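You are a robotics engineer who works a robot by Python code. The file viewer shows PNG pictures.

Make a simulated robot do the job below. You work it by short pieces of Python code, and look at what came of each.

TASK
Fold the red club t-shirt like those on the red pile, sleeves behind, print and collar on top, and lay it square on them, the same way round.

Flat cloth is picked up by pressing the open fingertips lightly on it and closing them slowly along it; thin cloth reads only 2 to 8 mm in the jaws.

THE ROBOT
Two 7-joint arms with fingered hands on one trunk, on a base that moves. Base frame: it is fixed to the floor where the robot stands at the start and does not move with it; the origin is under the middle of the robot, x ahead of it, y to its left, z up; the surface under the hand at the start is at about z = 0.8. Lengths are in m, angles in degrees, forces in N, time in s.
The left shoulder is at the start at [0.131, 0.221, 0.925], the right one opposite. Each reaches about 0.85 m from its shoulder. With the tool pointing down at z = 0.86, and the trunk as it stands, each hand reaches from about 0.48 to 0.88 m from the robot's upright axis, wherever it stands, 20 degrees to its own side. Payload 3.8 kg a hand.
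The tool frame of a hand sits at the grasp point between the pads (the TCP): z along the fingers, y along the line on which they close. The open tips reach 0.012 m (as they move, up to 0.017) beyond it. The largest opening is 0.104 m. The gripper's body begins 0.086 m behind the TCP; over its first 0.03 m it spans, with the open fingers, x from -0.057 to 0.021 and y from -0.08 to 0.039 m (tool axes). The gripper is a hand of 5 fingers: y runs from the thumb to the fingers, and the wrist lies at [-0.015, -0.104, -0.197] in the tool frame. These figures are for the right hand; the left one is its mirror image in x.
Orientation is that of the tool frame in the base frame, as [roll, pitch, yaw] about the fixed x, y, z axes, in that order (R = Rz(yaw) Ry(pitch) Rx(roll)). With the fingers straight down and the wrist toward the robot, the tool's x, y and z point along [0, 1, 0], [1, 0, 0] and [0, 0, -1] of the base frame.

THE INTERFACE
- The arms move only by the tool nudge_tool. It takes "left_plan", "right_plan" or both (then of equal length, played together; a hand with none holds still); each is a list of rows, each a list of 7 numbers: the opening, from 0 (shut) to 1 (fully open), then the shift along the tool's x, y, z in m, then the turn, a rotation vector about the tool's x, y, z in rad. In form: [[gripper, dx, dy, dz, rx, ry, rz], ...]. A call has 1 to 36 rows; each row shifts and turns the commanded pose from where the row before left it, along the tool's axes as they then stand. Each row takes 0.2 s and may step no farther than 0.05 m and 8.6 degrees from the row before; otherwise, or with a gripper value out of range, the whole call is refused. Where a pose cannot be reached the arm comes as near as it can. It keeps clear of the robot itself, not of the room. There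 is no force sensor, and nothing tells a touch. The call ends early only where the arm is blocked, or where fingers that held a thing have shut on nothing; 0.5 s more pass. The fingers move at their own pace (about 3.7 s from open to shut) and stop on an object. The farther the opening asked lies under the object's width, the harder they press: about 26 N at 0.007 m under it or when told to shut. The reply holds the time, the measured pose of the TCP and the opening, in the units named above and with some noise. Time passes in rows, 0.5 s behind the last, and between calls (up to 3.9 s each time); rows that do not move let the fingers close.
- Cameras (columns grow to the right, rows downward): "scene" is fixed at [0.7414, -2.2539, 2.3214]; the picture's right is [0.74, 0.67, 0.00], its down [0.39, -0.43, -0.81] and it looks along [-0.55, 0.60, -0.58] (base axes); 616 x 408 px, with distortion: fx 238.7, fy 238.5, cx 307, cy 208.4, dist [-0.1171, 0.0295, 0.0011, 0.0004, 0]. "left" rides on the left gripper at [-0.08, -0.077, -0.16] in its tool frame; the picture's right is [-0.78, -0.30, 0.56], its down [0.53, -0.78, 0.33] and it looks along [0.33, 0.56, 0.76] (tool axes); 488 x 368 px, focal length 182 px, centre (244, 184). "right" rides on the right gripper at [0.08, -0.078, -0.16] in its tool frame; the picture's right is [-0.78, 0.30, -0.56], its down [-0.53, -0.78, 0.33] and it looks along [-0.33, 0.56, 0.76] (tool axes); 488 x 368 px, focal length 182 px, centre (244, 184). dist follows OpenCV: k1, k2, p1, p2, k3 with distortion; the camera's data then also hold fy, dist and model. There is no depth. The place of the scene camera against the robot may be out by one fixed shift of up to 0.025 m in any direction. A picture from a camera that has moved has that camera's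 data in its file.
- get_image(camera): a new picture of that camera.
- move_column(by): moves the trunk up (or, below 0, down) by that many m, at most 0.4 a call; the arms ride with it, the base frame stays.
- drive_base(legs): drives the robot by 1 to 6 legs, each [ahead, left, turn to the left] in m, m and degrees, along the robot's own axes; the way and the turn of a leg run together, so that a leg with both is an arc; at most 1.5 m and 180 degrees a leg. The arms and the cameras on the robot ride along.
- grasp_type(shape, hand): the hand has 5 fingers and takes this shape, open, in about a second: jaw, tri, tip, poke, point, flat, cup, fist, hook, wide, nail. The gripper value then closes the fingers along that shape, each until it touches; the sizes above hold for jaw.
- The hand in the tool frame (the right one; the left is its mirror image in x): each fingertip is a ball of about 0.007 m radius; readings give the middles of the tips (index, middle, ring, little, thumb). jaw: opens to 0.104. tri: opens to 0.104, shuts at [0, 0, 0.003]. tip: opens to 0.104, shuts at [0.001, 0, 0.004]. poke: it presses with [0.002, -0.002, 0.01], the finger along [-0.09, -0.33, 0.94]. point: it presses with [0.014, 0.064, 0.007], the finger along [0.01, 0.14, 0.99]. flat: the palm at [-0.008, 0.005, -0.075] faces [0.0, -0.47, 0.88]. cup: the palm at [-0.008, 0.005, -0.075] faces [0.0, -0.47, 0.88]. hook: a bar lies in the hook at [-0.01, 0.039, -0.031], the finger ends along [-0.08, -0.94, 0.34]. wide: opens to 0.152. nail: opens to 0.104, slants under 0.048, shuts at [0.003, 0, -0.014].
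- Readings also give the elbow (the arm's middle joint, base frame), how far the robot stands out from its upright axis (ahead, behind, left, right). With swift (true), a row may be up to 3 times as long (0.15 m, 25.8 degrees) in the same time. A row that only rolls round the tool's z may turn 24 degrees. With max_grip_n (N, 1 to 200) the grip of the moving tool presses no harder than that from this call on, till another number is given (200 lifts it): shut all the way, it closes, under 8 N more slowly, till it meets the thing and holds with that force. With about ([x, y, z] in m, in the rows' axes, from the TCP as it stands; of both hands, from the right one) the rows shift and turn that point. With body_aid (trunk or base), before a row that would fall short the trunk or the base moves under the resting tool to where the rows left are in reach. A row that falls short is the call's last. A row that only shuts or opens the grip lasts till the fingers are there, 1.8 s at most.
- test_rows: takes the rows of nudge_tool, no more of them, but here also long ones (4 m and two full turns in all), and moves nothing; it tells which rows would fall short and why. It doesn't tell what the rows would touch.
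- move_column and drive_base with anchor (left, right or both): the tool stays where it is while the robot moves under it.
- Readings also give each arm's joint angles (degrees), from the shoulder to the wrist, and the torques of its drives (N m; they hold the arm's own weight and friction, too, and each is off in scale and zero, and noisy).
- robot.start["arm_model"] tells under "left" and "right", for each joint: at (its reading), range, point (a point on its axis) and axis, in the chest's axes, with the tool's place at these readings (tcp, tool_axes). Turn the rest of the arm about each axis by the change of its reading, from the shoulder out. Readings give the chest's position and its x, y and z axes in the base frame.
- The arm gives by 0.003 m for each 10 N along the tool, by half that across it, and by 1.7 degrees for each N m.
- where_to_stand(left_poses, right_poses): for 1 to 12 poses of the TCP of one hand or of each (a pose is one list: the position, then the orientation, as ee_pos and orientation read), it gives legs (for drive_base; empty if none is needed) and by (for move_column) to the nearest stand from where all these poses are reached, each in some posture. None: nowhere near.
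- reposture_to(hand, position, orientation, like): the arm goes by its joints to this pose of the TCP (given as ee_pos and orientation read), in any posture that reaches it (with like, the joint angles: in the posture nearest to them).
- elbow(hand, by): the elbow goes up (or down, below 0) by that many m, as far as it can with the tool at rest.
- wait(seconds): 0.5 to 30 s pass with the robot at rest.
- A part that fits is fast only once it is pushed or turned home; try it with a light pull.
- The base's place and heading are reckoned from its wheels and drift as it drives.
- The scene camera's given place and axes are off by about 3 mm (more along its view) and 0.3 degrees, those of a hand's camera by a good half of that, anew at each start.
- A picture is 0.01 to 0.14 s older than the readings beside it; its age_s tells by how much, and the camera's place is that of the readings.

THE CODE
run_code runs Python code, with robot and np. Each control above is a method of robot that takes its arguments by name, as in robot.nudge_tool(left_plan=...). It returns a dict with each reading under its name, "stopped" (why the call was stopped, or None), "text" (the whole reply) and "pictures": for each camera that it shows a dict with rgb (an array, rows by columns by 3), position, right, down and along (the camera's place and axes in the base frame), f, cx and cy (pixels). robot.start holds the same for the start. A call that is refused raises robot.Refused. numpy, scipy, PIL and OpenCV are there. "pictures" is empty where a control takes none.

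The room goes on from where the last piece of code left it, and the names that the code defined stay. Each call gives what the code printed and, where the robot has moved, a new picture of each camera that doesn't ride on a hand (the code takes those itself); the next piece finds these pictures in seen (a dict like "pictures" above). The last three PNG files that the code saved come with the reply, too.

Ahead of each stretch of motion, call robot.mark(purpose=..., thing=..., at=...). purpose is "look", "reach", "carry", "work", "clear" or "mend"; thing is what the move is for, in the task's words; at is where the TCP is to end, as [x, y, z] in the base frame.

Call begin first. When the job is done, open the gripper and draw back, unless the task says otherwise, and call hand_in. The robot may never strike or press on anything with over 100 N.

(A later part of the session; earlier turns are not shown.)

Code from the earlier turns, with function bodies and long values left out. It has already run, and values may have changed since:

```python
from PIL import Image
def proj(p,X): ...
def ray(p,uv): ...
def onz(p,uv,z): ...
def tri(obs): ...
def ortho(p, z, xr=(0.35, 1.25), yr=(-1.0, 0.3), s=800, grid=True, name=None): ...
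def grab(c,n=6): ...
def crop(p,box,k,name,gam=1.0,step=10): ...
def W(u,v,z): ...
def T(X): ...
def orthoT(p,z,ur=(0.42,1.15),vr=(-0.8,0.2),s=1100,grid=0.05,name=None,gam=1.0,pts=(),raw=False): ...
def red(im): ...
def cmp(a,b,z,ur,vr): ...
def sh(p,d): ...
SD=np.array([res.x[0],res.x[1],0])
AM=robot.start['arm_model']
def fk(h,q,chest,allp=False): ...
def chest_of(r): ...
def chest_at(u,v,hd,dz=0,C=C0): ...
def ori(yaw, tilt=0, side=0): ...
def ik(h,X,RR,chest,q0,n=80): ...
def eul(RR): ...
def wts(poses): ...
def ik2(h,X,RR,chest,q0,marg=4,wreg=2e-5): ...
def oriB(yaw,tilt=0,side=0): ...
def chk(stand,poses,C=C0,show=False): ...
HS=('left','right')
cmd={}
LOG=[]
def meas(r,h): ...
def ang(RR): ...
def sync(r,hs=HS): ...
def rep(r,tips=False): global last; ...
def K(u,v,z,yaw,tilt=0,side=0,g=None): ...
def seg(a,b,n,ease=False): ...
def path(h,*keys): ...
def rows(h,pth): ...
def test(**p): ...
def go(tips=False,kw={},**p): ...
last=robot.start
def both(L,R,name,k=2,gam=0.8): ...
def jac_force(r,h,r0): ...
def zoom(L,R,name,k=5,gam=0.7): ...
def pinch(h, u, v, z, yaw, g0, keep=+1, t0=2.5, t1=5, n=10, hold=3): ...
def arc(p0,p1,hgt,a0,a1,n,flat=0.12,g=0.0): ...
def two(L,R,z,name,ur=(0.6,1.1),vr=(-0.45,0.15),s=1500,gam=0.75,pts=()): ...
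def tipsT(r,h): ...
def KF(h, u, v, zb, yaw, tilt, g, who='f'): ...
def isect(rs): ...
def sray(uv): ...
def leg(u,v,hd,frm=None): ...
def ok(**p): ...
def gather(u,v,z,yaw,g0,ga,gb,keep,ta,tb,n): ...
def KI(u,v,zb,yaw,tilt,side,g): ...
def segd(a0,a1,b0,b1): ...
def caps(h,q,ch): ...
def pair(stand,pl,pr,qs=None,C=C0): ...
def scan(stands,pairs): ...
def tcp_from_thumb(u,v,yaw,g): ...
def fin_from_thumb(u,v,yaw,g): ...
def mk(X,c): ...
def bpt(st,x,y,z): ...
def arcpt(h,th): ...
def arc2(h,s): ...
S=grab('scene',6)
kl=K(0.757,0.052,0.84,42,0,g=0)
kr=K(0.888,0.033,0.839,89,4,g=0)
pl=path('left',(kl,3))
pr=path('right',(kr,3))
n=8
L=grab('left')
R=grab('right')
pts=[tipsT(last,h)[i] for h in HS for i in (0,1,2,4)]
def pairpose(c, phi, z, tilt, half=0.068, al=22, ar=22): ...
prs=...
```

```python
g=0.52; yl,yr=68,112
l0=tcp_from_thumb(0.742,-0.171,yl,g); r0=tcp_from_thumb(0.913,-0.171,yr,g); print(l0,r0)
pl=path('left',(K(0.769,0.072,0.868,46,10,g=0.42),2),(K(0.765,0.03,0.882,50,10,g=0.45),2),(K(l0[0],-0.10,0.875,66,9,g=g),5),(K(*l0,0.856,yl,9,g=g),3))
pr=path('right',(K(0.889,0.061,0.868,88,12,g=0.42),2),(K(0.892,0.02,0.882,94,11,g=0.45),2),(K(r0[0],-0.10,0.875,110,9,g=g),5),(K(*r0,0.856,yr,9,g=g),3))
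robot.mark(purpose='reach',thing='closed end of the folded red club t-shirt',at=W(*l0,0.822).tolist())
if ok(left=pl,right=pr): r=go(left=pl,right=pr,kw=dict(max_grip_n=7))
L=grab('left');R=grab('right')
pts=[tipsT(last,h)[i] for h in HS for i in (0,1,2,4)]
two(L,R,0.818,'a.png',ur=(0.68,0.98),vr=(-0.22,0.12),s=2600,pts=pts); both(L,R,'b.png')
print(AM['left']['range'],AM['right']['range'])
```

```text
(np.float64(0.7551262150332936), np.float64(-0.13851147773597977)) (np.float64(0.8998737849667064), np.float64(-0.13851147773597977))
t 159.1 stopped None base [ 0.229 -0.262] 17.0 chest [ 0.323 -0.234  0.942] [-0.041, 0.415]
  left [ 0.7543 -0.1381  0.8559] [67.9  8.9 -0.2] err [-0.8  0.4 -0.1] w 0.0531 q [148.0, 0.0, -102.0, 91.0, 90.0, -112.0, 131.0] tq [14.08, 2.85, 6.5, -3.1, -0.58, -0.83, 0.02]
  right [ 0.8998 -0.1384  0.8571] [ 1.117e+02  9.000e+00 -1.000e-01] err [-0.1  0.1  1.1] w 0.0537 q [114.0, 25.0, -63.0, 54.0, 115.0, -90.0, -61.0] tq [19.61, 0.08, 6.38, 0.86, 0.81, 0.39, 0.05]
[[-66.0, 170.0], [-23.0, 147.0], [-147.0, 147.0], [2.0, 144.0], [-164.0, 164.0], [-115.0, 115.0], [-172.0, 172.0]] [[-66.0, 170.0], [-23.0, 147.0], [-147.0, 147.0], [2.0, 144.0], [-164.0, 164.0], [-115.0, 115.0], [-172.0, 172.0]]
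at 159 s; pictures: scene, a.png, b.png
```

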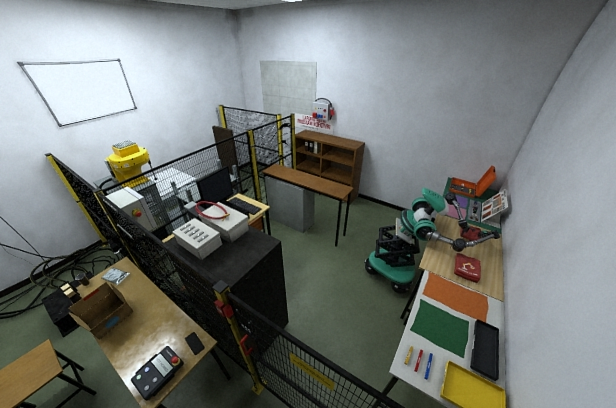

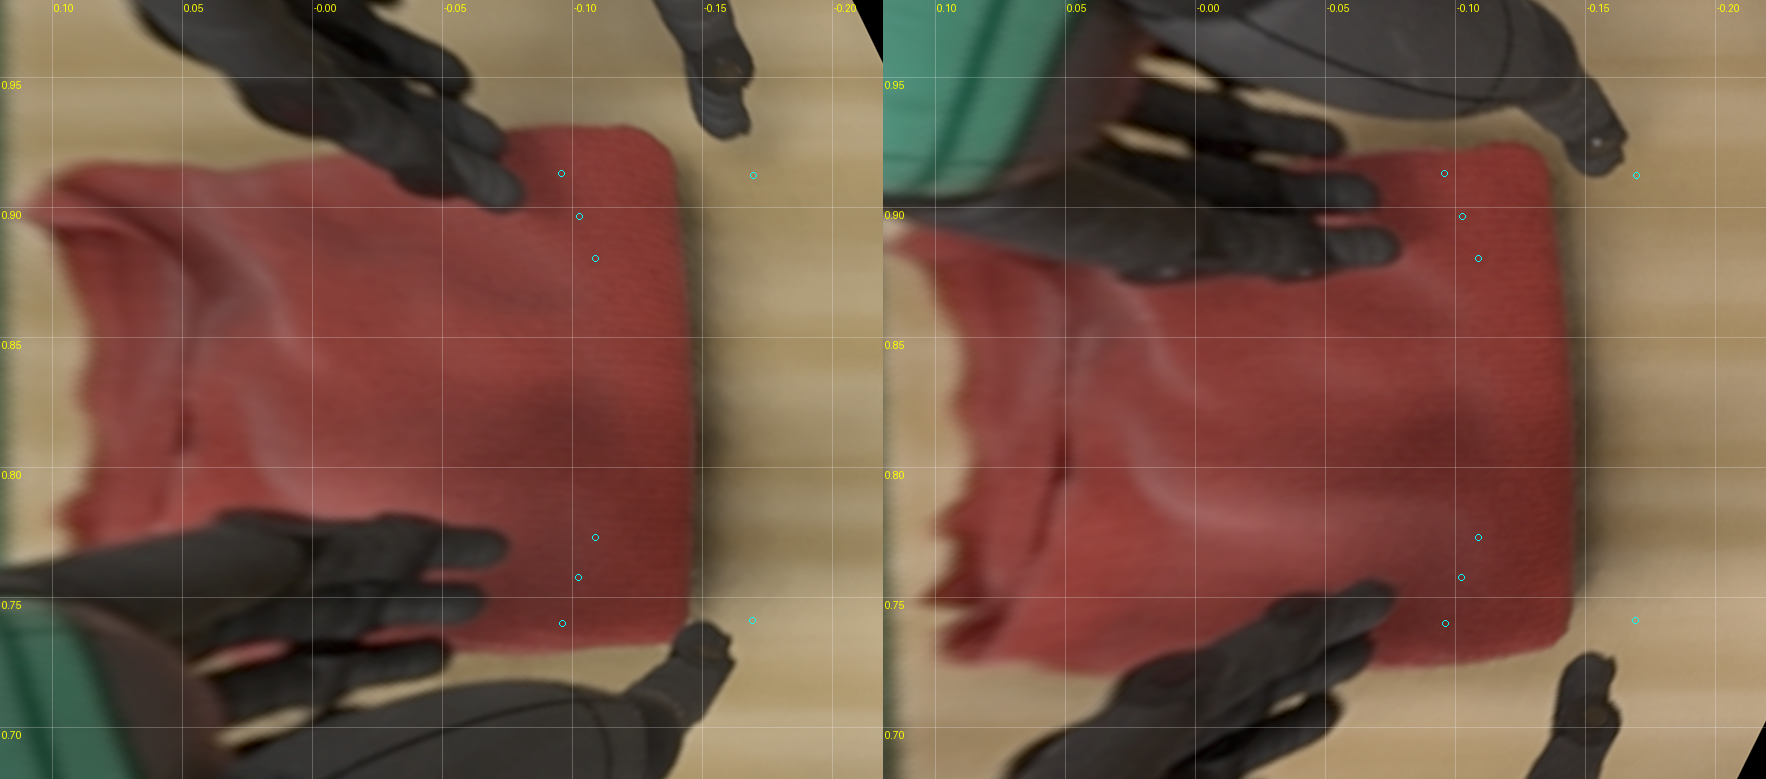

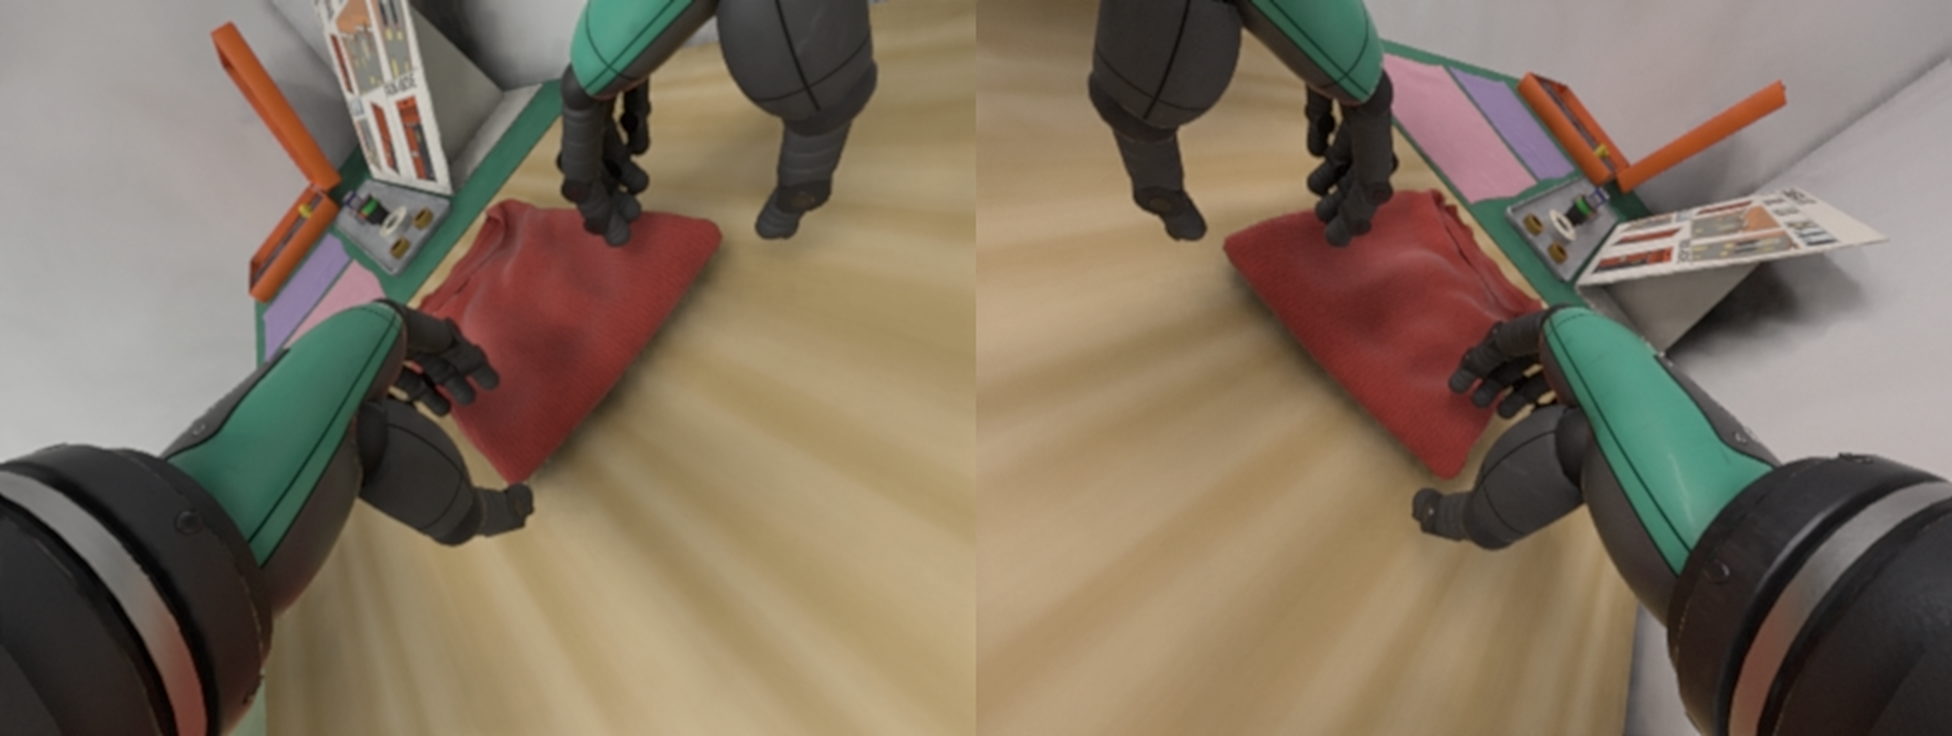

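```python
def PP(c,phi,z,tilt=0,half=0.068,al=22,ar=22,g=0,tl=None,tr=None,sl=0,sr=0):
    l,r_=pairpose(c,phi,z,tilt,half,al,ar)
    return K(*l[:4],tilt if tl is None else tl,sl,g=g),K(*r_[:4],tilt if tr is None else tr,sr,g=g)
def chain(keys,start=None):
    # keys: list of (dict of params, n); interpolates the pair parameters
    pl=[];pr=[];a=start
    for b,n in keys:
        b={**a,**b}
        for i in range(1,n+1):
            s=i/n; m={k:(np.array(a[k],float)+(np.array(b[k],float)-np.array(a[k],float))*s) for k in b}
            x,y=PP(**m); pl.append(x);pr.append(y)
        a=b
    return pl,pr,a
st=dict(c=(0.827,-0.112),phi=92,z=0.82,tilt=15,half=0.065,al=24,ar=20)
keys=[(dict(c=(0.822,-0.09),z=0.90,tilt=8,half=0.07),2),(dict(c=(0.81,-0.05),z=0.99,tilt=0,phi=86,half=0.072),3),(dict(c=(0.79,-0.03),z=1.06,phi=70),3),(dict(c=(0.77,-0.03),phi=10),8),(dict(c=(0.777,-0.012),phi=-56,al=18,ar=28),9)]
pl,pr,en=chain(keys,st)
p0=PP(**st)
test(left=[p0[0]]+pl,right=[p0[1]]+pr)
ch=chest_at(0.229,-0.262,17); q={h:np.array(last[h+'_joint angles']) for h in HS}
for a,b in list(zip(pl,pr))[::2]+[(pl[-1],pr[-1])]:
    o=[]
    for h,k in (('left',a),('right',b)):
        q[h],e=ik2(h,k[0],k[1],ch,q[h],marg=2); o.append('%s e%2.0f el %s'%(q[h].round().astype(int),e*1000,T(fk(h,q[h],ch,True)[2][3]).round(2)))
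    d=min(segd(x[0],x[1],y[0],y[1])-x[2]-y[2] for x in caps('left',q['left'],ch) for y in caps('right',q['right'],ch))
    print(*o,round(d*1000))
```

```text
left 26 max step 0.044 7.5
right 26 max step 0.047 7.5
left hand would fall short: row 26 (row 26: the arm is stretched; short by 0.008 m and 6.0 degrees; no clear posture reaches the last pose from here; it does with the base 0.1 m ahead and 0.0 to the left; it does with the tool turned by [12.0, -27.0, 0.0] degrees about the base axes; with body_aid the robot looks for a place from which the rows are in reach)
right hand would fall short: row 6 (row 6: the arm is stretched; short by 0.026 m and 3.0 degrees; another posture of the arm reaches the last pose; with body_aid the robot looks for a place from which the rows are in reach)
left fingertips at the last pose, as now bent (base frame): [[0.831, 0.12, 1.057], [0.846, 0.127, 1.057], [0.862, 0.134, 1.061], [0.877, 0.138, 1.073], [0.808, 0.186, 1.058]]
right fingertips at the last pose, as now bent (base frame): [[0.75, 0.052, 1.056], [0.744, 0.035, 1.056], [0.74, 0.019, 1.06], [0.737, 0.004, 1.072], [0.683, 0.069, 1.057]]
[ 149    4 -104   94   87 -112  129] e 0 el [0.53 0.05 1.08] [115  19 -63  49 115 -88 -62] e 0 el [ 0.71 -0.42  0.93] 24
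[ 155   13  -99   93   92 -112  119] e 0 el [0.5  0.09 1.1 ] [127   8 -66  32 113 -94 -60] e 0 el [ 0.7  -0.36  0.99] 18
[ 159   20  -96   90   95 -113  106] e 0 el [0.47 0.12 1.12] [138  -6 -64  11 106 -99 -60] e11 el [ 0.65 -0.3   1.05] 1
[ 162   26  -93   90   94 -111   91] e 0 el [0.44 0.14 1.12] [143  -7 -62  11 103 -98 -48] e 5 el [ 0.64 -0.31  1.07] 7
[ 162   32  -90   91   93 -107   75] e 0 el [0.43 0.16 1.12] [141   5 -63  36 100 -94 -24] e 0 el [ 0.67 -0.36  1.06] 10
[ 159   37  -87   92   93 -100   60] e 0 el [0.42 0.19 1.1 ] [140  15 -65  57  96 -91  -1] e 0 el [ 0.68 -0.41  1.05] 10
[156  41 -84  90  96 -94  43] e 0 el [0.41 0.2  1.08] [141  20 -68  70  91 -92  20] e 0 el [ 0.68 -0.43  1.06] 10
[152  42 -81  86 100 -90  26] e 0 el [0.42 0.21 1.07] [144  21 -70  78  87 -96  39] e 0 el [ 0.67 -0.44  1.07] 10
[148  40 -78  78 105 -89   8] e 0 el [0.44 0.2  1.06] [ 148   20  -73   81   85 -101   55] e 0 el [ 0.67 -0.43  1.08] 11
[145  35 -76  67 110 -90  -9] e 0 el [0.46 0.19 1.06] [ 151   16  -75   81   84 -107   69] e 0 el [ 0.66 -0.42  1.1 ] 11
[143  27 -74  52 113 -95 -27] e 0 el [0.49 0.16 1.06] [ 154   10  -78   77   85 -113   81] e 0 el [ 0.64 -0.39  1.11] 12
[ 144   15  -72   30  115 -103  -47] e 0 el [0.52 0.11 1.07] [ 163    3  -90   70   96 -113   92] e 0 el [ 0.61 -0.36  1.14] 13
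[ 146    4  -75   11  119 -110  -65] e17 el [0.53 0.05 1.08] [ 168   -5  -99   61  105 -113  100] e11 el [ 0.58 -0.33  1.15] -2
[ 145    4  -74   11  117 -110  -65] e17 el [0.53 0.05 1.08] [ 168   -5  -99   61  105 -113  100] e11 el [ 0.58 -0.33  1.15] -2
at 159 s; pictures: scene
```

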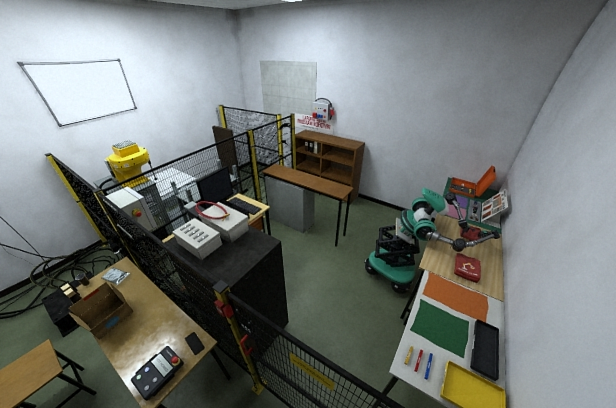

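```python
def sim(pl,pr,stand,q=None,every=2):
    ch=chest_at(*stand); q=q or {h:np.array(last[h+'_joint angles']) for h in HS}
    for i,(a,b) in enumerate(zip(pl,pr)):
        o=[]
        for h,k in (('left',a),('right',b)):
            q[h],e=ik2(h,k[0],k[1],ch,q[h],marg=2); o.append('%s e%2.0f el %s'%(q[h].round().astype(int),e*1000,T(fk(h,q[h],ch,True)[2][3]).round(2)))
        d=min(segd(x[0],x[1],y[0],y[1])-x[2]-y[2] for x in caps('left',q['left'],ch) for y in caps('right',q['right'],ch))
        if i%every==0 or i==len(pl)-1: print(i,*o,round(d*1000))
    return q
def rel(c,phi,s_from,s_to):
    d=np.array(c)-np.array(s_from[:2]); a=np.radians(s_to[2]-s_from[2])
    return tuple(np.array(s_to[:2])+np.array([[np.cos(a),-np.sin(a)],[np.sin(a),np.cos(a)]])@d), phi+s_to[2]-s_from[2]
S1=(0.229,-0.262,17);S2=(0.228,-0.275,-25);S3=(0.228,-0.395,-25)
ce,pe=rel((0.824,-0.40),-90,S2,S1);print(ce,pe)
keys=[(dict(c=(0.822,-0.095),z=0.90,tilt=6,half=0.07),2),(dict(c=(0.805,-0.08),z=0.99,tilt=0,phi=84,half=0.072),3),(dict(c=(0.775,-0.07),z=1.05,phi=68,al=22,ar=22),3),(dict(c=(0.755,-0.02),phi=10),8),(dict(c=ce,phi=pe,al=18,ar=27),8)]
pl,pr,en=chain(keys,st)
test(left=[p0[0]]+pl,right=[p0[1]]+pr)
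q=sim(pl,pr,S1)
st2={**en,'c':(0.824,-0.52),'phi':-90}
pl2,pr2,en2=chain([(dict(c=(0.824,-0.59),z=0.99),4),(dict(c=(0.826,-0.645),z=0.89,tilt=-8),4),(dict(c=(0.826,-0.69),tilt=10),2)],st2)
q=sim(pl2,pr2,S3,q)
```

```text
(np.float64(0.7555556417793842), np.float64(0.04390873820520519)) -48
left 25 max step 0.044 7.3
right 25 max step 0.047 7.3
right hand would fall short: row 25 (row 25: the arm would meet the robot's body; short by 0.006 m and 2.0 degrees; the last pose is in reach with the trunk moved by 0.2 m; with body_aid the robot looks for a place from which the rows are in reach)
left fingertips at the last pose, as now bent (base frame): [[0.798, 0.181, 1.047], [0.813, 0.19, 1.047], [0.827, 0.199, 1.051], [0.841, 0.205, 1.063], [0.767, 0.243, 1.048]]
right fingertips at the last pose, as now bent (base frame): [[0.729, 0.102, 1.047], [0.725, 0.084, 1.047], [0.722, 0.067, 1.051], [0.721, 0.052, 1.063], [0.66, 0.11, 1.048]]
0 [ 149    4 -104   93   88 -111  129] e 0 el [0.53 0.05 1.08] [115  19 -64  49 115 -88 -61] e 0 el [ 0.71 -0.42  0.94] 22
2 [ 154   12  -97   92   92 -113  119] e 0 el [0.5  0.09 1.1 ] [126  11 -66  38 112 -94 -57] e 0 el [ 0.7  -0.38  0.99] 16
4 [ 159   17  -94   90   96 -113  107] e 0 el [0.48 0.1  1.12] [135   5 -67  29 111 -98 -52] e 0 el [ 0.68 -0.36  1.03] 10
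6 [ 162   23  -91   92   96 -112   96] e 0 el [0.45 0.13 1.13] [138  12 -67  43 110 -95 -35] e 0 el [ 0.68 -0.39  1.04] 10
8 [ 162   30  -88   94   95 -108   82] e 0 el [0.43 0.16 1.12] [140  18 -68  56 107 -91 -17] e 0 el [ 0.68 -0.42  1.05] 10
10 [ 159   37  -86   97   94 -101   65] e 0 el [0.42 0.19 1.1 ] [141  23 -71  68 103 -88   2] e 0 el [ 0.68 -0.45  1.05] 10
12 [155  43 -83  95  95 -95  48] e 0 el [0.41 0.21 1.08] [145  25 -74  77  98 -88  22] e 0 el [ 0.68 -0.46  1.07] 10
14 [151  45 -80  91  99 -91  29] e 0 el [0.41 0.22 1.06] [149  24 -77  82  94 -91  41] e 0 el [ 0.67 -0.45  1.08] 10
16 [147  44 -78  83 104 -89  10] e 0 el [0.42 0.22 1.05] [153  20 -80  83  91 -96  57] e 0 el [ 0.65 -0.44  1.1 ] 10
18 [144  41 -75  72 109 -91  -9] e 0 el [0.44 0.21 1.04] [ 156   13  -83   80   91 -101   71] e 0 el [ 0.64 -0.41  1.12] 11
20 [142  34 -73  58 113 -96 -27] e 0 el [0.47 0.19 1.05] [ 159    4  -85   73   91 -108   83] e 0 el [ 0.62 -0.36  1.13] 11
22 [ 142   24  -72   38  116 -104  -47] e 0 el [0.5  0.15 1.06] [ 162   -7  -89   60   94 -113   92] e 0 el [ 0.59 -0.32  1.13] 12
23 [ 144   13  -73   17  115 -111  -61] e 0 el [0.52 0.1  1.07] [ 166  -14  -97   51  102 -113   94] e 0 el [ 0.56 -0.29  1.14] 8
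0 [ 142   15  -73   23  115 -107  -59] e 0 el [ 0.69 -0.32  1.06] [ 165   -9  -97   58  102 -111   97] e 0 el [ 0.46 -0.66  1.14] 13
2 [ 138   14  -73   26  115 -102  -57] e 0 el [ 0.7  -0.32  1.04] [ 163   -2  -99   69  101 -108  100] e 0 el [ 0.45 -0.7   1.13] 13
4 [135  12 -74  28 114 -98 -56] e 0 el [ 0.7  -0.34  1.03] [ 159    5 -101   78  100 -103  103] e 0 el [ 0.45 -0.74  1.12] 8
6 [131   8 -77  27 111 -95 -57] e 0 el [ 0.7  -0.36  1.01] [ 155   11 -103   85   99  -99  105] e 0 el [ 0.45 -0.77  1.1 ] 0
8 [127   5 -75  24 113 -89 -59] e 0 el [ 0.7  -0.37  0.99] [ 155   15 -108   92   92  -96  108] e 0 el [ 0.44 -0.79  1.1 ] 15
9 [125   6 -71  24 117 -84 -61] e 0 el [ 0.7  -0.37  0.98] [ 157   15 -111   97   85  -96  111] e 0 el [ 0.43 -0.79  1.11] 33
at 159 s; pictures: scene
```

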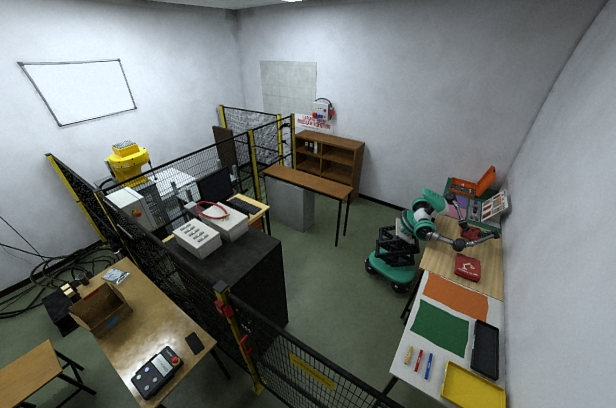

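```python
for S2,al,ar,z in [((0.228,-0.275,-25),15,35,1.05),((0.228,-0.25,-28),16,30,1.05),((0.228,-0.23,-30),18,28,1.05),((0.228,-0.23,-30),18,24,1.05),((0.228,-0.21,-33),20,24,1.05)]:
    ce,pe=rel((0.824,-0.40),-90,S2,S1)
    keys=[(dict(c=(0.822,-0.095),z=0.90,tilt=6,half=0.07),2),(dict(c=(0.805,-0.08),z=0.99,tilt=0,phi=84,half=0.072),3),(dict(c=(0.775,-0.07),z=z,phi=68,al=22,ar=22),3),(dict(c=(0.755,-0.02),phi=10),8),(dict(c=ce,phi=pe,al=al,ar=ar),8)]
    pl,pr,en=chain(keys,st)
    print(S2,al,ar,np.round(ce,3),pe,ok(left=[p0[0]]+pl,right=[p0[1]]+pr))
    q=sim(pl,pr,S1,every=100)
    S3=(S2[0],S2[1]-0.12,S2[2])
    pl2,pr2,en2=chain([(dict(c=(0.824,-0.59),z=0.99),4),(dict(c=(0.826,-0.645),z=0.89,tilt=-6),4),(dict(c=(0.826,-0.69),tilt=10),2)],{**en,'c':(0.824,-0.52),'phi':-90})
    q=sim(pl2,pr2,S3,q,every=7)
```

```text
(0.228, -0.275, -25) 15 35 [0.756 0.044] -48 True
0 [ 149    4 -104   93   88 -111  129] e 0 el [0.53 0.05 1.08] [115  19 -64  49 115 -88 -61] e 0 el [ 0.71 -0.42  0.94] 22
23 [ 143   18  -73   26  115 -107  -55] e 0 el [0.51 0.12 1.06] [ 161  -10  -88   57   93 -113   91] e 0 el [ 0.58 -0.3   1.13] 23
0 [ 141   18  -73   29  115 -105  -53] e 0 el [ 0.7  -0.3   1.06] [ 160   -6  -88   63   93 -112   93] e 0 el [ 0.47 -0.69  1.12] 24
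7 [129   9 -78  32 111 -90 -52] e 0 el [ 0.71 -0.35  1.  ] [146  17 -96  91  88 -99 100] e 0 el [ 0.46 -0.81  1.07] 10
9 [124  10 -71  32 116 -81 -55] e 0 el [ 0.71 -0.35  0.97] [ 149   22 -102  102   75  -98  104] e 0 el [ 0.44 -0.82  1.08] 45
right hand would fall short: row 25 (row 25: the arm would meet the robot's body; short by 0.003 m and 1.0 degrees; the last pose is in reach with the trunk moved by 0.2 m; with body_aid the robot looks for a place from which the rows are in reach)
left fingertips at the last pose, as now bent (base frame): [[0.798, 0.194, 1.047], [0.811, 0.204, 1.047], [0.825, 0.215, 1.051], [0.838, 0.221, 1.063], [0.761, 0.253, 1.048]]
right fingertips at the last pose, as now bent (base frame): [[0.731, 0.113, 1.047], [0.729, 0.095, 1.047], [0.728, 0.078, 1.051], [0.728, 0.063, 1.063], [0.662, 0.113, 1.048]]
(0.228, -0.25, -28) 16 30 [0.757 0.053] -45 False
0 [ 149    4 -104   93   88 -111  129] e 0 el [0.53 0.05 1.08] [115  19 -64  49 115 -88 -61] e 0 el [ 0.71 -0.42  0.94] 22
23 [ 143   20  -73   27  115 -107  -54] e 0 el [0.51 0.13 1.06] [ 162  -13  -89   52   94 -113   90] e 0 el [ 0.58 -0.29  1.13] 15
0 [ 141   19  -73   29  115 -105  -53] e 0 el [ 0.7  -0.29  1.06] [ 160   -8  -90   59   94 -112   92] e 0 el [ 0.45 -0.66  1.12] 15
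7 [129   9 -78  29 110 -90 -53] e 0 el [ 0.71 -0.35  1.  ] [146  14 -98  87  89 -98 100] e 0 el [ 0.44 -0.78  1.07] 3
9 [124  10 -71  29 116 -81 -57] e 0 el [ 0.71 -0.35  0.98] [ 150   18 -104   97   77  -97  104] e 0 el [ 0.42 -0.79  1.08] 35
right hand would fall short: row 25 (row 25: the arm would meet the robot's body; short by 0.005 m and 2.0 degrees; the last pose is in reach with the trunk moved by 0.2 m; with body_aid the robot looks for a place from which the rows are in reach)
left fingertips at the last pose, as now bent (base frame): [[0.798, 0.2, 1.047], [0.812, 0.211, 1.047], [0.825, 0.221, 1.051], [0.839, 0.228, 1.063], [0.762, 0.259, 1.048]]
right fingertips at the last pose, as now bent (base frame): [[0.736, 0.116, 1.047], [0.734, 0.098, 1.047], [0.733, 0.081, 1.051], [0.733, 0.066, 1.063], [0.666, 0.117, 1.048]]
(0.228, -0.23, -30) 18 28 [0.76  0.058] -43 False
0 [ 149    4 -104   93   88 -111  129] e 0 el [0.53 0.05 1.08] [115  19 -64  49 115 -88 -61] e 0 el [ 0.71 -0.42  0.94] 22
23 [ 144   17  -74   21  114 -108  -57] e 0 el [0.51 0.12 1.07] [ 161  -14  -89   50   93 -113   89] e 0 el [ 0.58 -0.29  1.12] 14
0 [ 142   17  -73   24  114 -106  -56] e 0 el [ 0.7  -0.3   1.06] [ 159   -9  -90   57   92 -112   91] e 0 el [ 0.45 -0.64  1.12] 14
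7 [130   5 -78  20 110 -92 -58] e 0 el [ 0.7  -0.37  1.  ] [145  13 -97  84  88 -99  98] e 0 el [ 0.43 -0.77  1.07] 1
9 [127   2 -71  12 116 -85 -65] e 0 el [ 0.69 -0.38  0.99] [ 149   16 -104   94   76  -97  103] e 0 el [ 0.42 -0.78  1.08] 35
right hand would fall short: row 25 (row 25: the arm would meet the robot's body; short by 0.009 m and 4.0 degrees; the last pose is in reach with the trunk moved by 0.2 m; with body_aid the robot looks for a place from which the rows are in reach)
left fingertips at the last pose, as now bent (base frame): [[0.798, 0.2, 1.047], [0.812, 0.211, 1.047], [0.825, 0.221, 1.051], [0.839, 0.228, 1.063], [0.762, 0.259, 1.048]]
right fingertips at the last pose, as now bent (base frame): [[0.736, 0.114, 1.047], [0.732, 0.096, 1.047], [0.73, 0.079, 1.051], [0.73, 0.064, 1.063], [0.667, 0.119, 1.048]]
(0.228, -0.23, -30) 18 24 [0.76  0.058] -43 False
0 [ 149    4 -104   93   88 -111  129] e 0 el [0.53 0.05 1.08] [115  19 -64  49 115 -88 -61] e 0 el [ 0.71 -0.42  0.94] 22
23 [ 144   17  -74   21  114 -108  -57] e 0 el [0.51 0.12 1.07] [ 164  -16  -94   47   97 -113   91] e 0 el [ 0.56 -0.28  1.13] 7
0 [ 142   17  -73   24  114 -106  -56] e 0 el [ 0.7  -0.3   1.06] [ 162  -11  -95   54   97 -111   93] e 0 el [ 0.44 -0.63  1.13] 7
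7 [130   5 -78  20 110 -92 -58] e 0 el [ 0.7  -0.37  1.  ] [ 149   11 -102   82   93  -97  102] e 0 el [ 0.43 -0.75  1.08] -5
9 [127   2 -71  12 116 -85 -65] e 0 el [ 0.69 -0.38  0.99] [ 153   13 -109   91   81  -96  106] e 0 el [ 0.42 -0.76  1.09] 26
right hand would fall short: row 25 (row 25: the arm would meet the robot's body; short by 0.014 m and 5.0 degrees; the last pose is in reach with the trunk moved by 0.2 m; with body_aid the robot looks for a place from which the rows are in reach)
left fingertips at the last pose, as now bent (base frame): [[0.791, 0.217, 1.047], [0.805, 0.227, 1.047], [0.818, 0.238, 1.051], [0.831, 0.245, 1.063], [0.754, 0.275, 1.048]]
right fingertips at the last pose, as now bent (base frame): [[0.735, 0.128, 1.047], [0.732, 0.11, 1.047], [0.731, 0.093, 1.051], [0.731, 0.078, 1.063], [0.665, 0.13, 1.048]]
(0.228, -0.21, -33) 20 24 [0.758 0.072] -40 False
0 [ 149    4 -104   93   88 -111  129] e 0 el [0.53 0.05 1.08] [115  19 -64  49 115 -88 -61] e 0 el [ 0.71 -0.42  0.94] 22
23 [ 144   18  -74   19  113 -109  -59] e 0 el [0.51 0.12 1.07] [ 161  -18  -90   44   92 -113   87] e 0 el [ 0.56 -0.27  1.12] 10
0 [ 142   18  -74   22  114 -107  -57] e 0 el [ 0.7  -0.3   1.06] [ 159  -13  -91   51   92 -112   90] e 0 el [ 0.44 -0.62  1.12] 10
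7 [130   3 -78  11 109 -94 -63] e 1 el [ 0.69 -0.38  1.01] [145   9 -98  78  88 -98  98] e 0 el [ 0.42 -0.74  1.07] -3
9 [127   4 -69  11 114 -86 -66] e 3 el [ 0.69 -0.38  0.99] [ 149   12 -104   88   77  -97  103] e 0 el [ 0.41 -0.75  1.08] 27
at 159 s; pictures: scene
```

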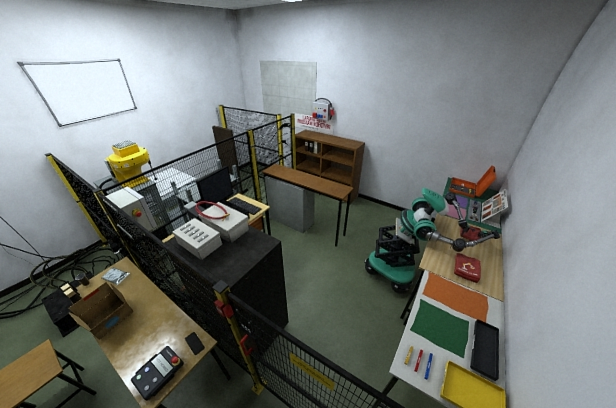

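```python
g=0.49; r0_=last
kl=KF('left',0.744,-0.161,0.8095,yl,10,g,'t'); kr=KF('right',0.910,-0.155,0.8092,yr,10,g,'t')
print(T(kl[0]),T(kr[0]))
pl=path('left',(kl,6,1))+[kl]; pr=path('right',(kr,6,1))+[kr]
if ok(left=pl,right=pr): r=go(left=pl,right=pr,tips=True)
for h in HS: print(h,jac_force(r,h,r0_),tipsT(r,h).round(4).tolist())
L=grab('left');R=grab('right'); both(L,R,'b.png')
```

```text
[ 0.75615614 -0.1309125   0.81826816] [ 0.89784386 -0.1249125   0.81796816]
t 160.9 stopped None base [ 0.229 -0.262] 17.0 chest [ 0.322 -0.234  0.942] [-0.041, 0.415]
  left [ 0.7552 -0.1311  0.8203] [68.  10.  -0.4] err [-1.  -0.2  2. ] w 0.0516 q [145.0, 0.0, -104.0, 94.0, 87.0, -110.0, 135.0] tq [13.01, 3.08, 5.37, -2.11, -0.24, -0.55, -0.1]
     tips [[-0.0066, 0.0325, 0.0034], [0.0109, 0.034, 0.004], [0.029, 0.0329, 0.0001], [0.0416, 0.0349, -0.0117], [-0.0003, -0.0327, 0.0024]]
  right [ 0.8967 -0.1247  0.8222] [ 1.118e+02  9.800e+00 -1.000e-01] err [-1.1  0.2  4.2] w 0.0513 q [110.0, 24.0, -63.0, 55.0, 114.0, -86.0, -63.0] tq [15.16, -0.08, 4.79, 1.03, 0.35, 0.23, 0.05]
     tips [[0.0056, 0.0326, 0.004], [-0.0107, 0.0328, 0.004], [-0.0281, 0.0333, 0.0], [-0.0428, 0.037, -0.0126], [0.0005, -0.0339, 0.0028]]
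left [-1.1  1.4 -2.9] [[0.7735, -0.1033, 0.8226], [0.7579, -0.0953, 0.8222], [0.7404, -0.0901, 0.8257], [0.7286, -0.0854, 0.8376], [0.7436, -0.1607, 0.8123]]
right [-1.2  0.4 -6.7] [[0.8794, -0.0963, 0.8238], [0.8945, -0.0901, 0.8239], [0.9107, -0.0838, 0.8279], [0.9238, -0.077, 0.841], [0.9085, -0.1555, 0.8137]]
at 161 s; pictures: scene, b.png
```

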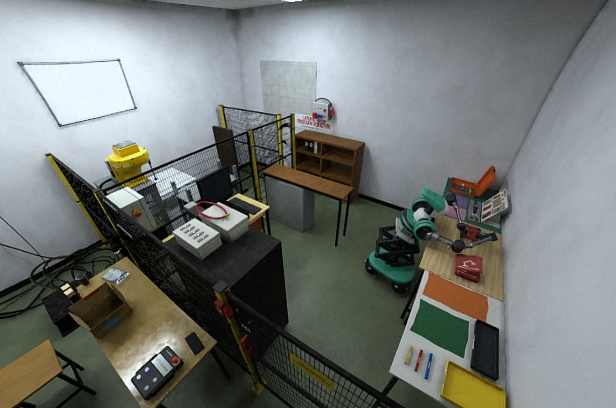

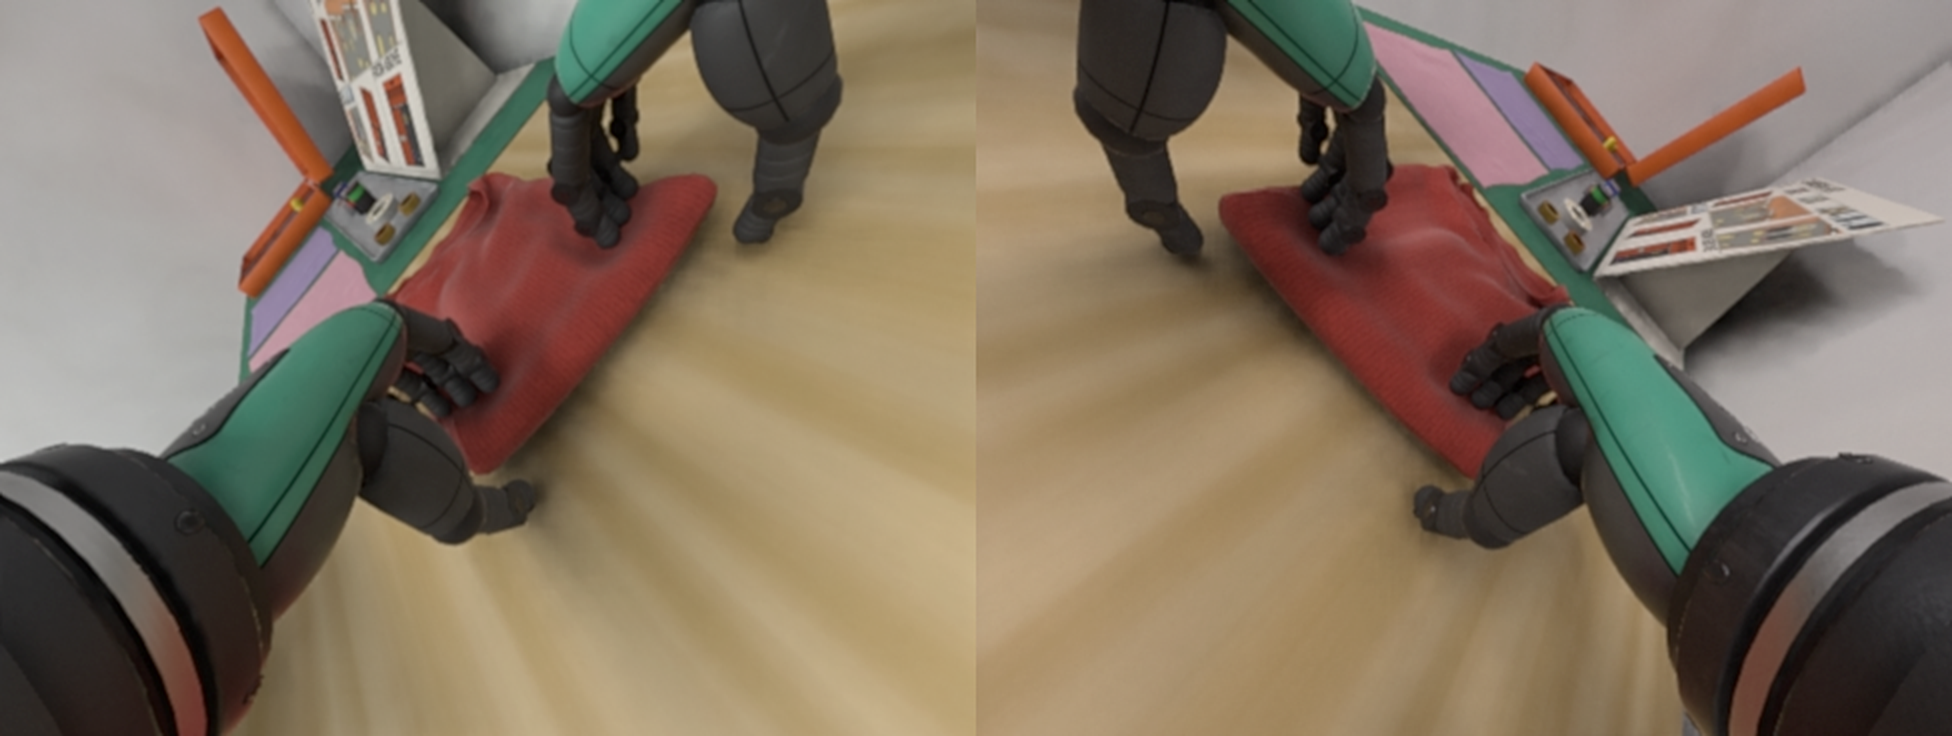

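```python
def fball(h):
    X,RR,g_=cmd[h]; return T(X+RR@np.array([(-0.0025 if h=='right' else 0.0025),0.007+g_*0.052,0.004]))
fl,fr=fball('left'),fball('right'); print(fl,fr)
robot.mark(purpose='work',thing='pinch the closed end of the folded red club t-shirt',at=W(0.762,-0.115,0.82).tolist())
n=8;pl=[];pr=[]
for i in range(1,n+1):
    s=i/n; gg=g+(0.27-g)*s
    pl.append(KF('left',fl[0],fl[1],fl[2]+0.0003*s,yl,10+6*s,gg,'f')); pr.append(KF('right',fr[0],fr[1],fr[2]+0.0012*s,yr,10+6*s,gg,'f'))
if ok(left=pl,right=pr): r=go(left=pl,right=pr,tips=True,kw=dict(max_grip_n=7))
for h in HS: print(h,jac_force(r,h,r0_),tipsT(r,h).round(4).tolist())
L=grab('left');R=grab('right'); both(L,R,'b.png'); zoom(L,R,'a.png')
```

```text
[ 0.76608076 -0.09967455  0.81996903] [ 0.88791924 -0.09367455  0.81966903]
t 164.3 stopped None base [ 0.229 -0.262] 17.0 chest [ 0.322 -0.235  0.942] [-0.041, 0.415]
  left [ 0.7593 -0.1205  0.8192] [67.8 16.1 -0.2] err [-1.1 -0.1  0.9] w 0.0258 q [146.0, -1.0, -107.0, 94.0, 84.0, -112.0, 135.0] tq [13.87, 2.73, 6.26, -2.97, -0.58, -0.75, -0.03]
     tips [[-0.006, 0.02, 0.0039], [0.0108, 0.022, 0.0031], [0.0285, 0.0156, -0.0004], [0.0435, 0.0172, -0.0118], [-0.0005, -0.0168, 0.0019]]
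  right [ 0.8935 -0.1141  0.8213] [1.117e+02 1.590e+01 1.000e-01] err [-0.1  0.3  2.4] w 0.0216 q [107.0, 24.0, -60.0, 55.0, 116.0, -84.0, -64.0] tq [17.14, 0.02, 5.16, 1.2, 0.23, 0.49, 0.01]
     tips [[0.0059, 0.0178, 0.004], [-0.0109, 0.0189, 0.0039], [-0.0278, 0.0153, 0.0012], [-0.0415, 0.0166, -0.0121], [0.0013, -0.0169, 0.0025]]
left [ 0.1  0.1 -0.7] [[0.7726, -0.104, 0.821], [0.7576, -0.096, 0.8223], [0.7386, -0.0959, 0.8238], [0.724, -0.0917, 0.8352], [0.7539, -0.1351, 0.8127]]
right [-0.4  0.6 -4. ] [[0.8813, -0.0993, 0.8223], [0.8965, -0.0922, 0.8227], [0.9138, -0.0898, 0.8243], [0.9274, -0.0869, 0.8374], [0.8981, -0.129, 0.8143]]
at 165 s; pictures: scene, b.png, a.png
```

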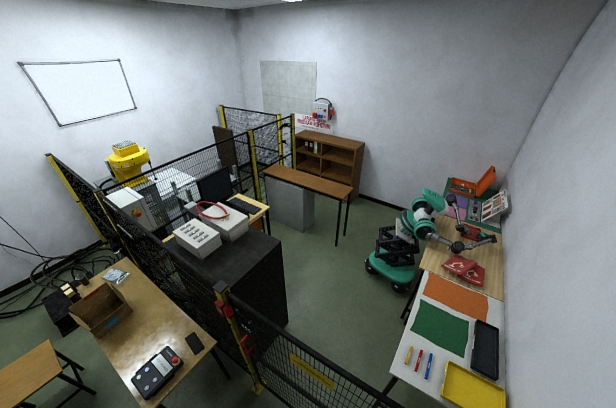

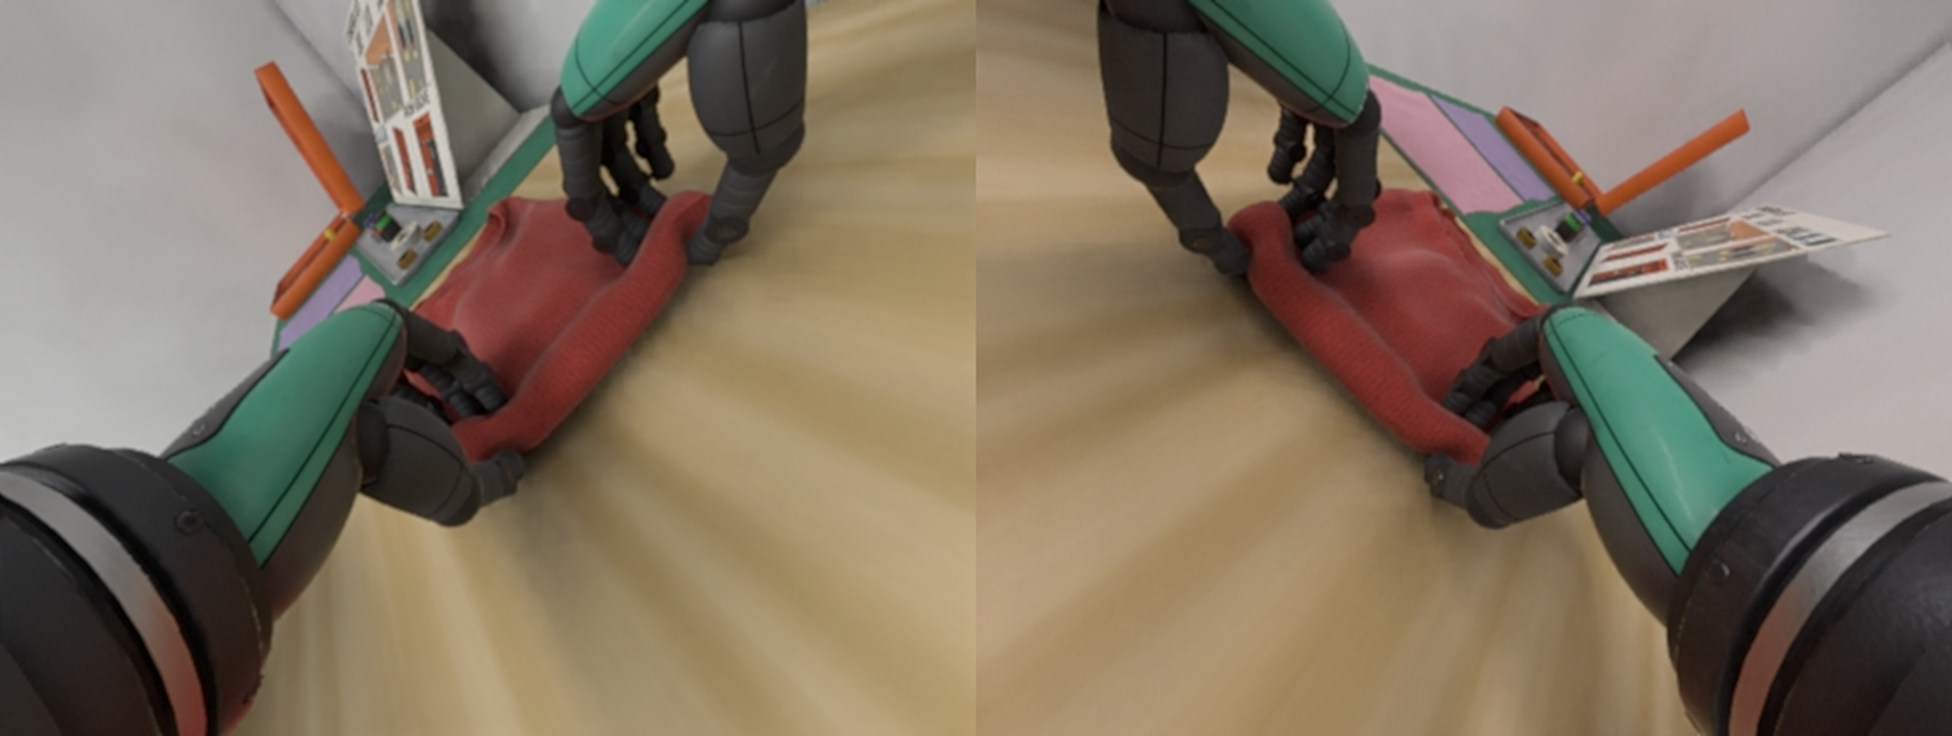

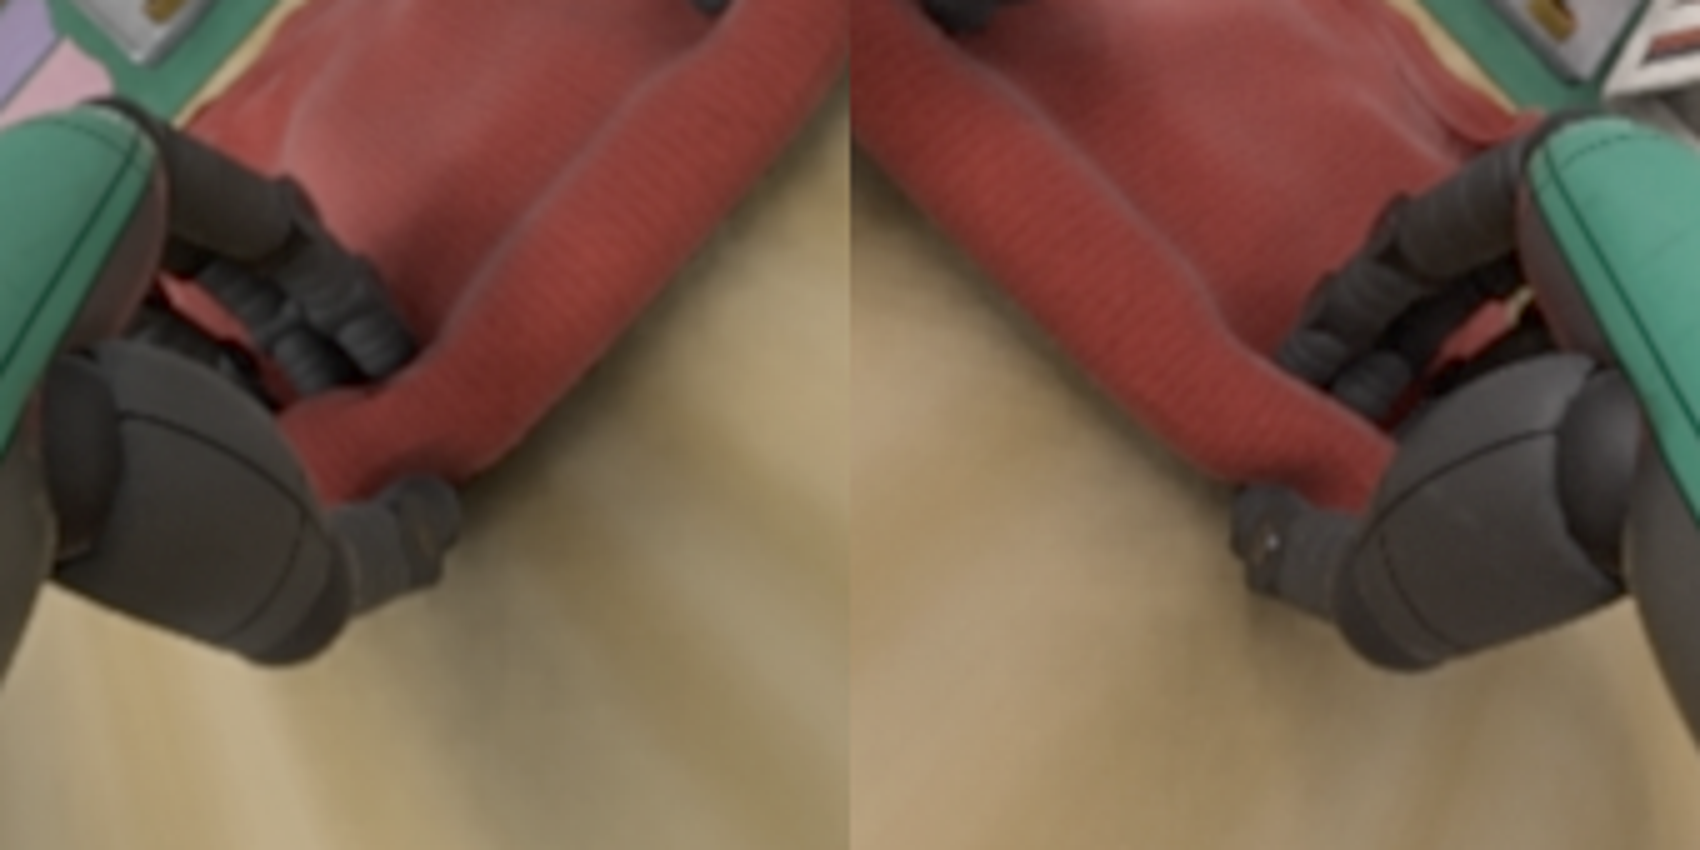

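```python
Sprev=S
S=grab('scene',8); crop(S,(420,200,520,300),10,'a.png',gam=0.7)
a=orthoT(sh(S,SD),0.85,(0.6,1.05),(-0.8,-0.3),1800,gam=0.8);b=orthoT(sh(Sprev,SD),0.85,(0.6,1.05),(-0.8,-0.3),1800,gam=0.8)
Image.fromarray(np.hstack([np.array(b),np.array(a)])).save('b.png')
for r_ in LOG[-8:]: print(r_['t'],T(r_['right_elbow']).round(3) if 'right_elbow' in r_ else [k for k in r_ if 'elbow' in k])
```

```text
143.5 [ 0.686 -0.656  0.905]
146.9 [ 0.692 -0.477  1.023]
149.1 [ 0.693 -0.38   1.022]
152.4 [ 0.694 -0.333  0.963]
156.2 [ 0.693 -0.328  0.942]
159.1 [ 0.715 -0.447  0.932]
160.9 [ 0.714 -0.445  0.912]
164.3 [ 0.714 -0.448  0.899]
at 165 s; pictures: a.png, b.png
```

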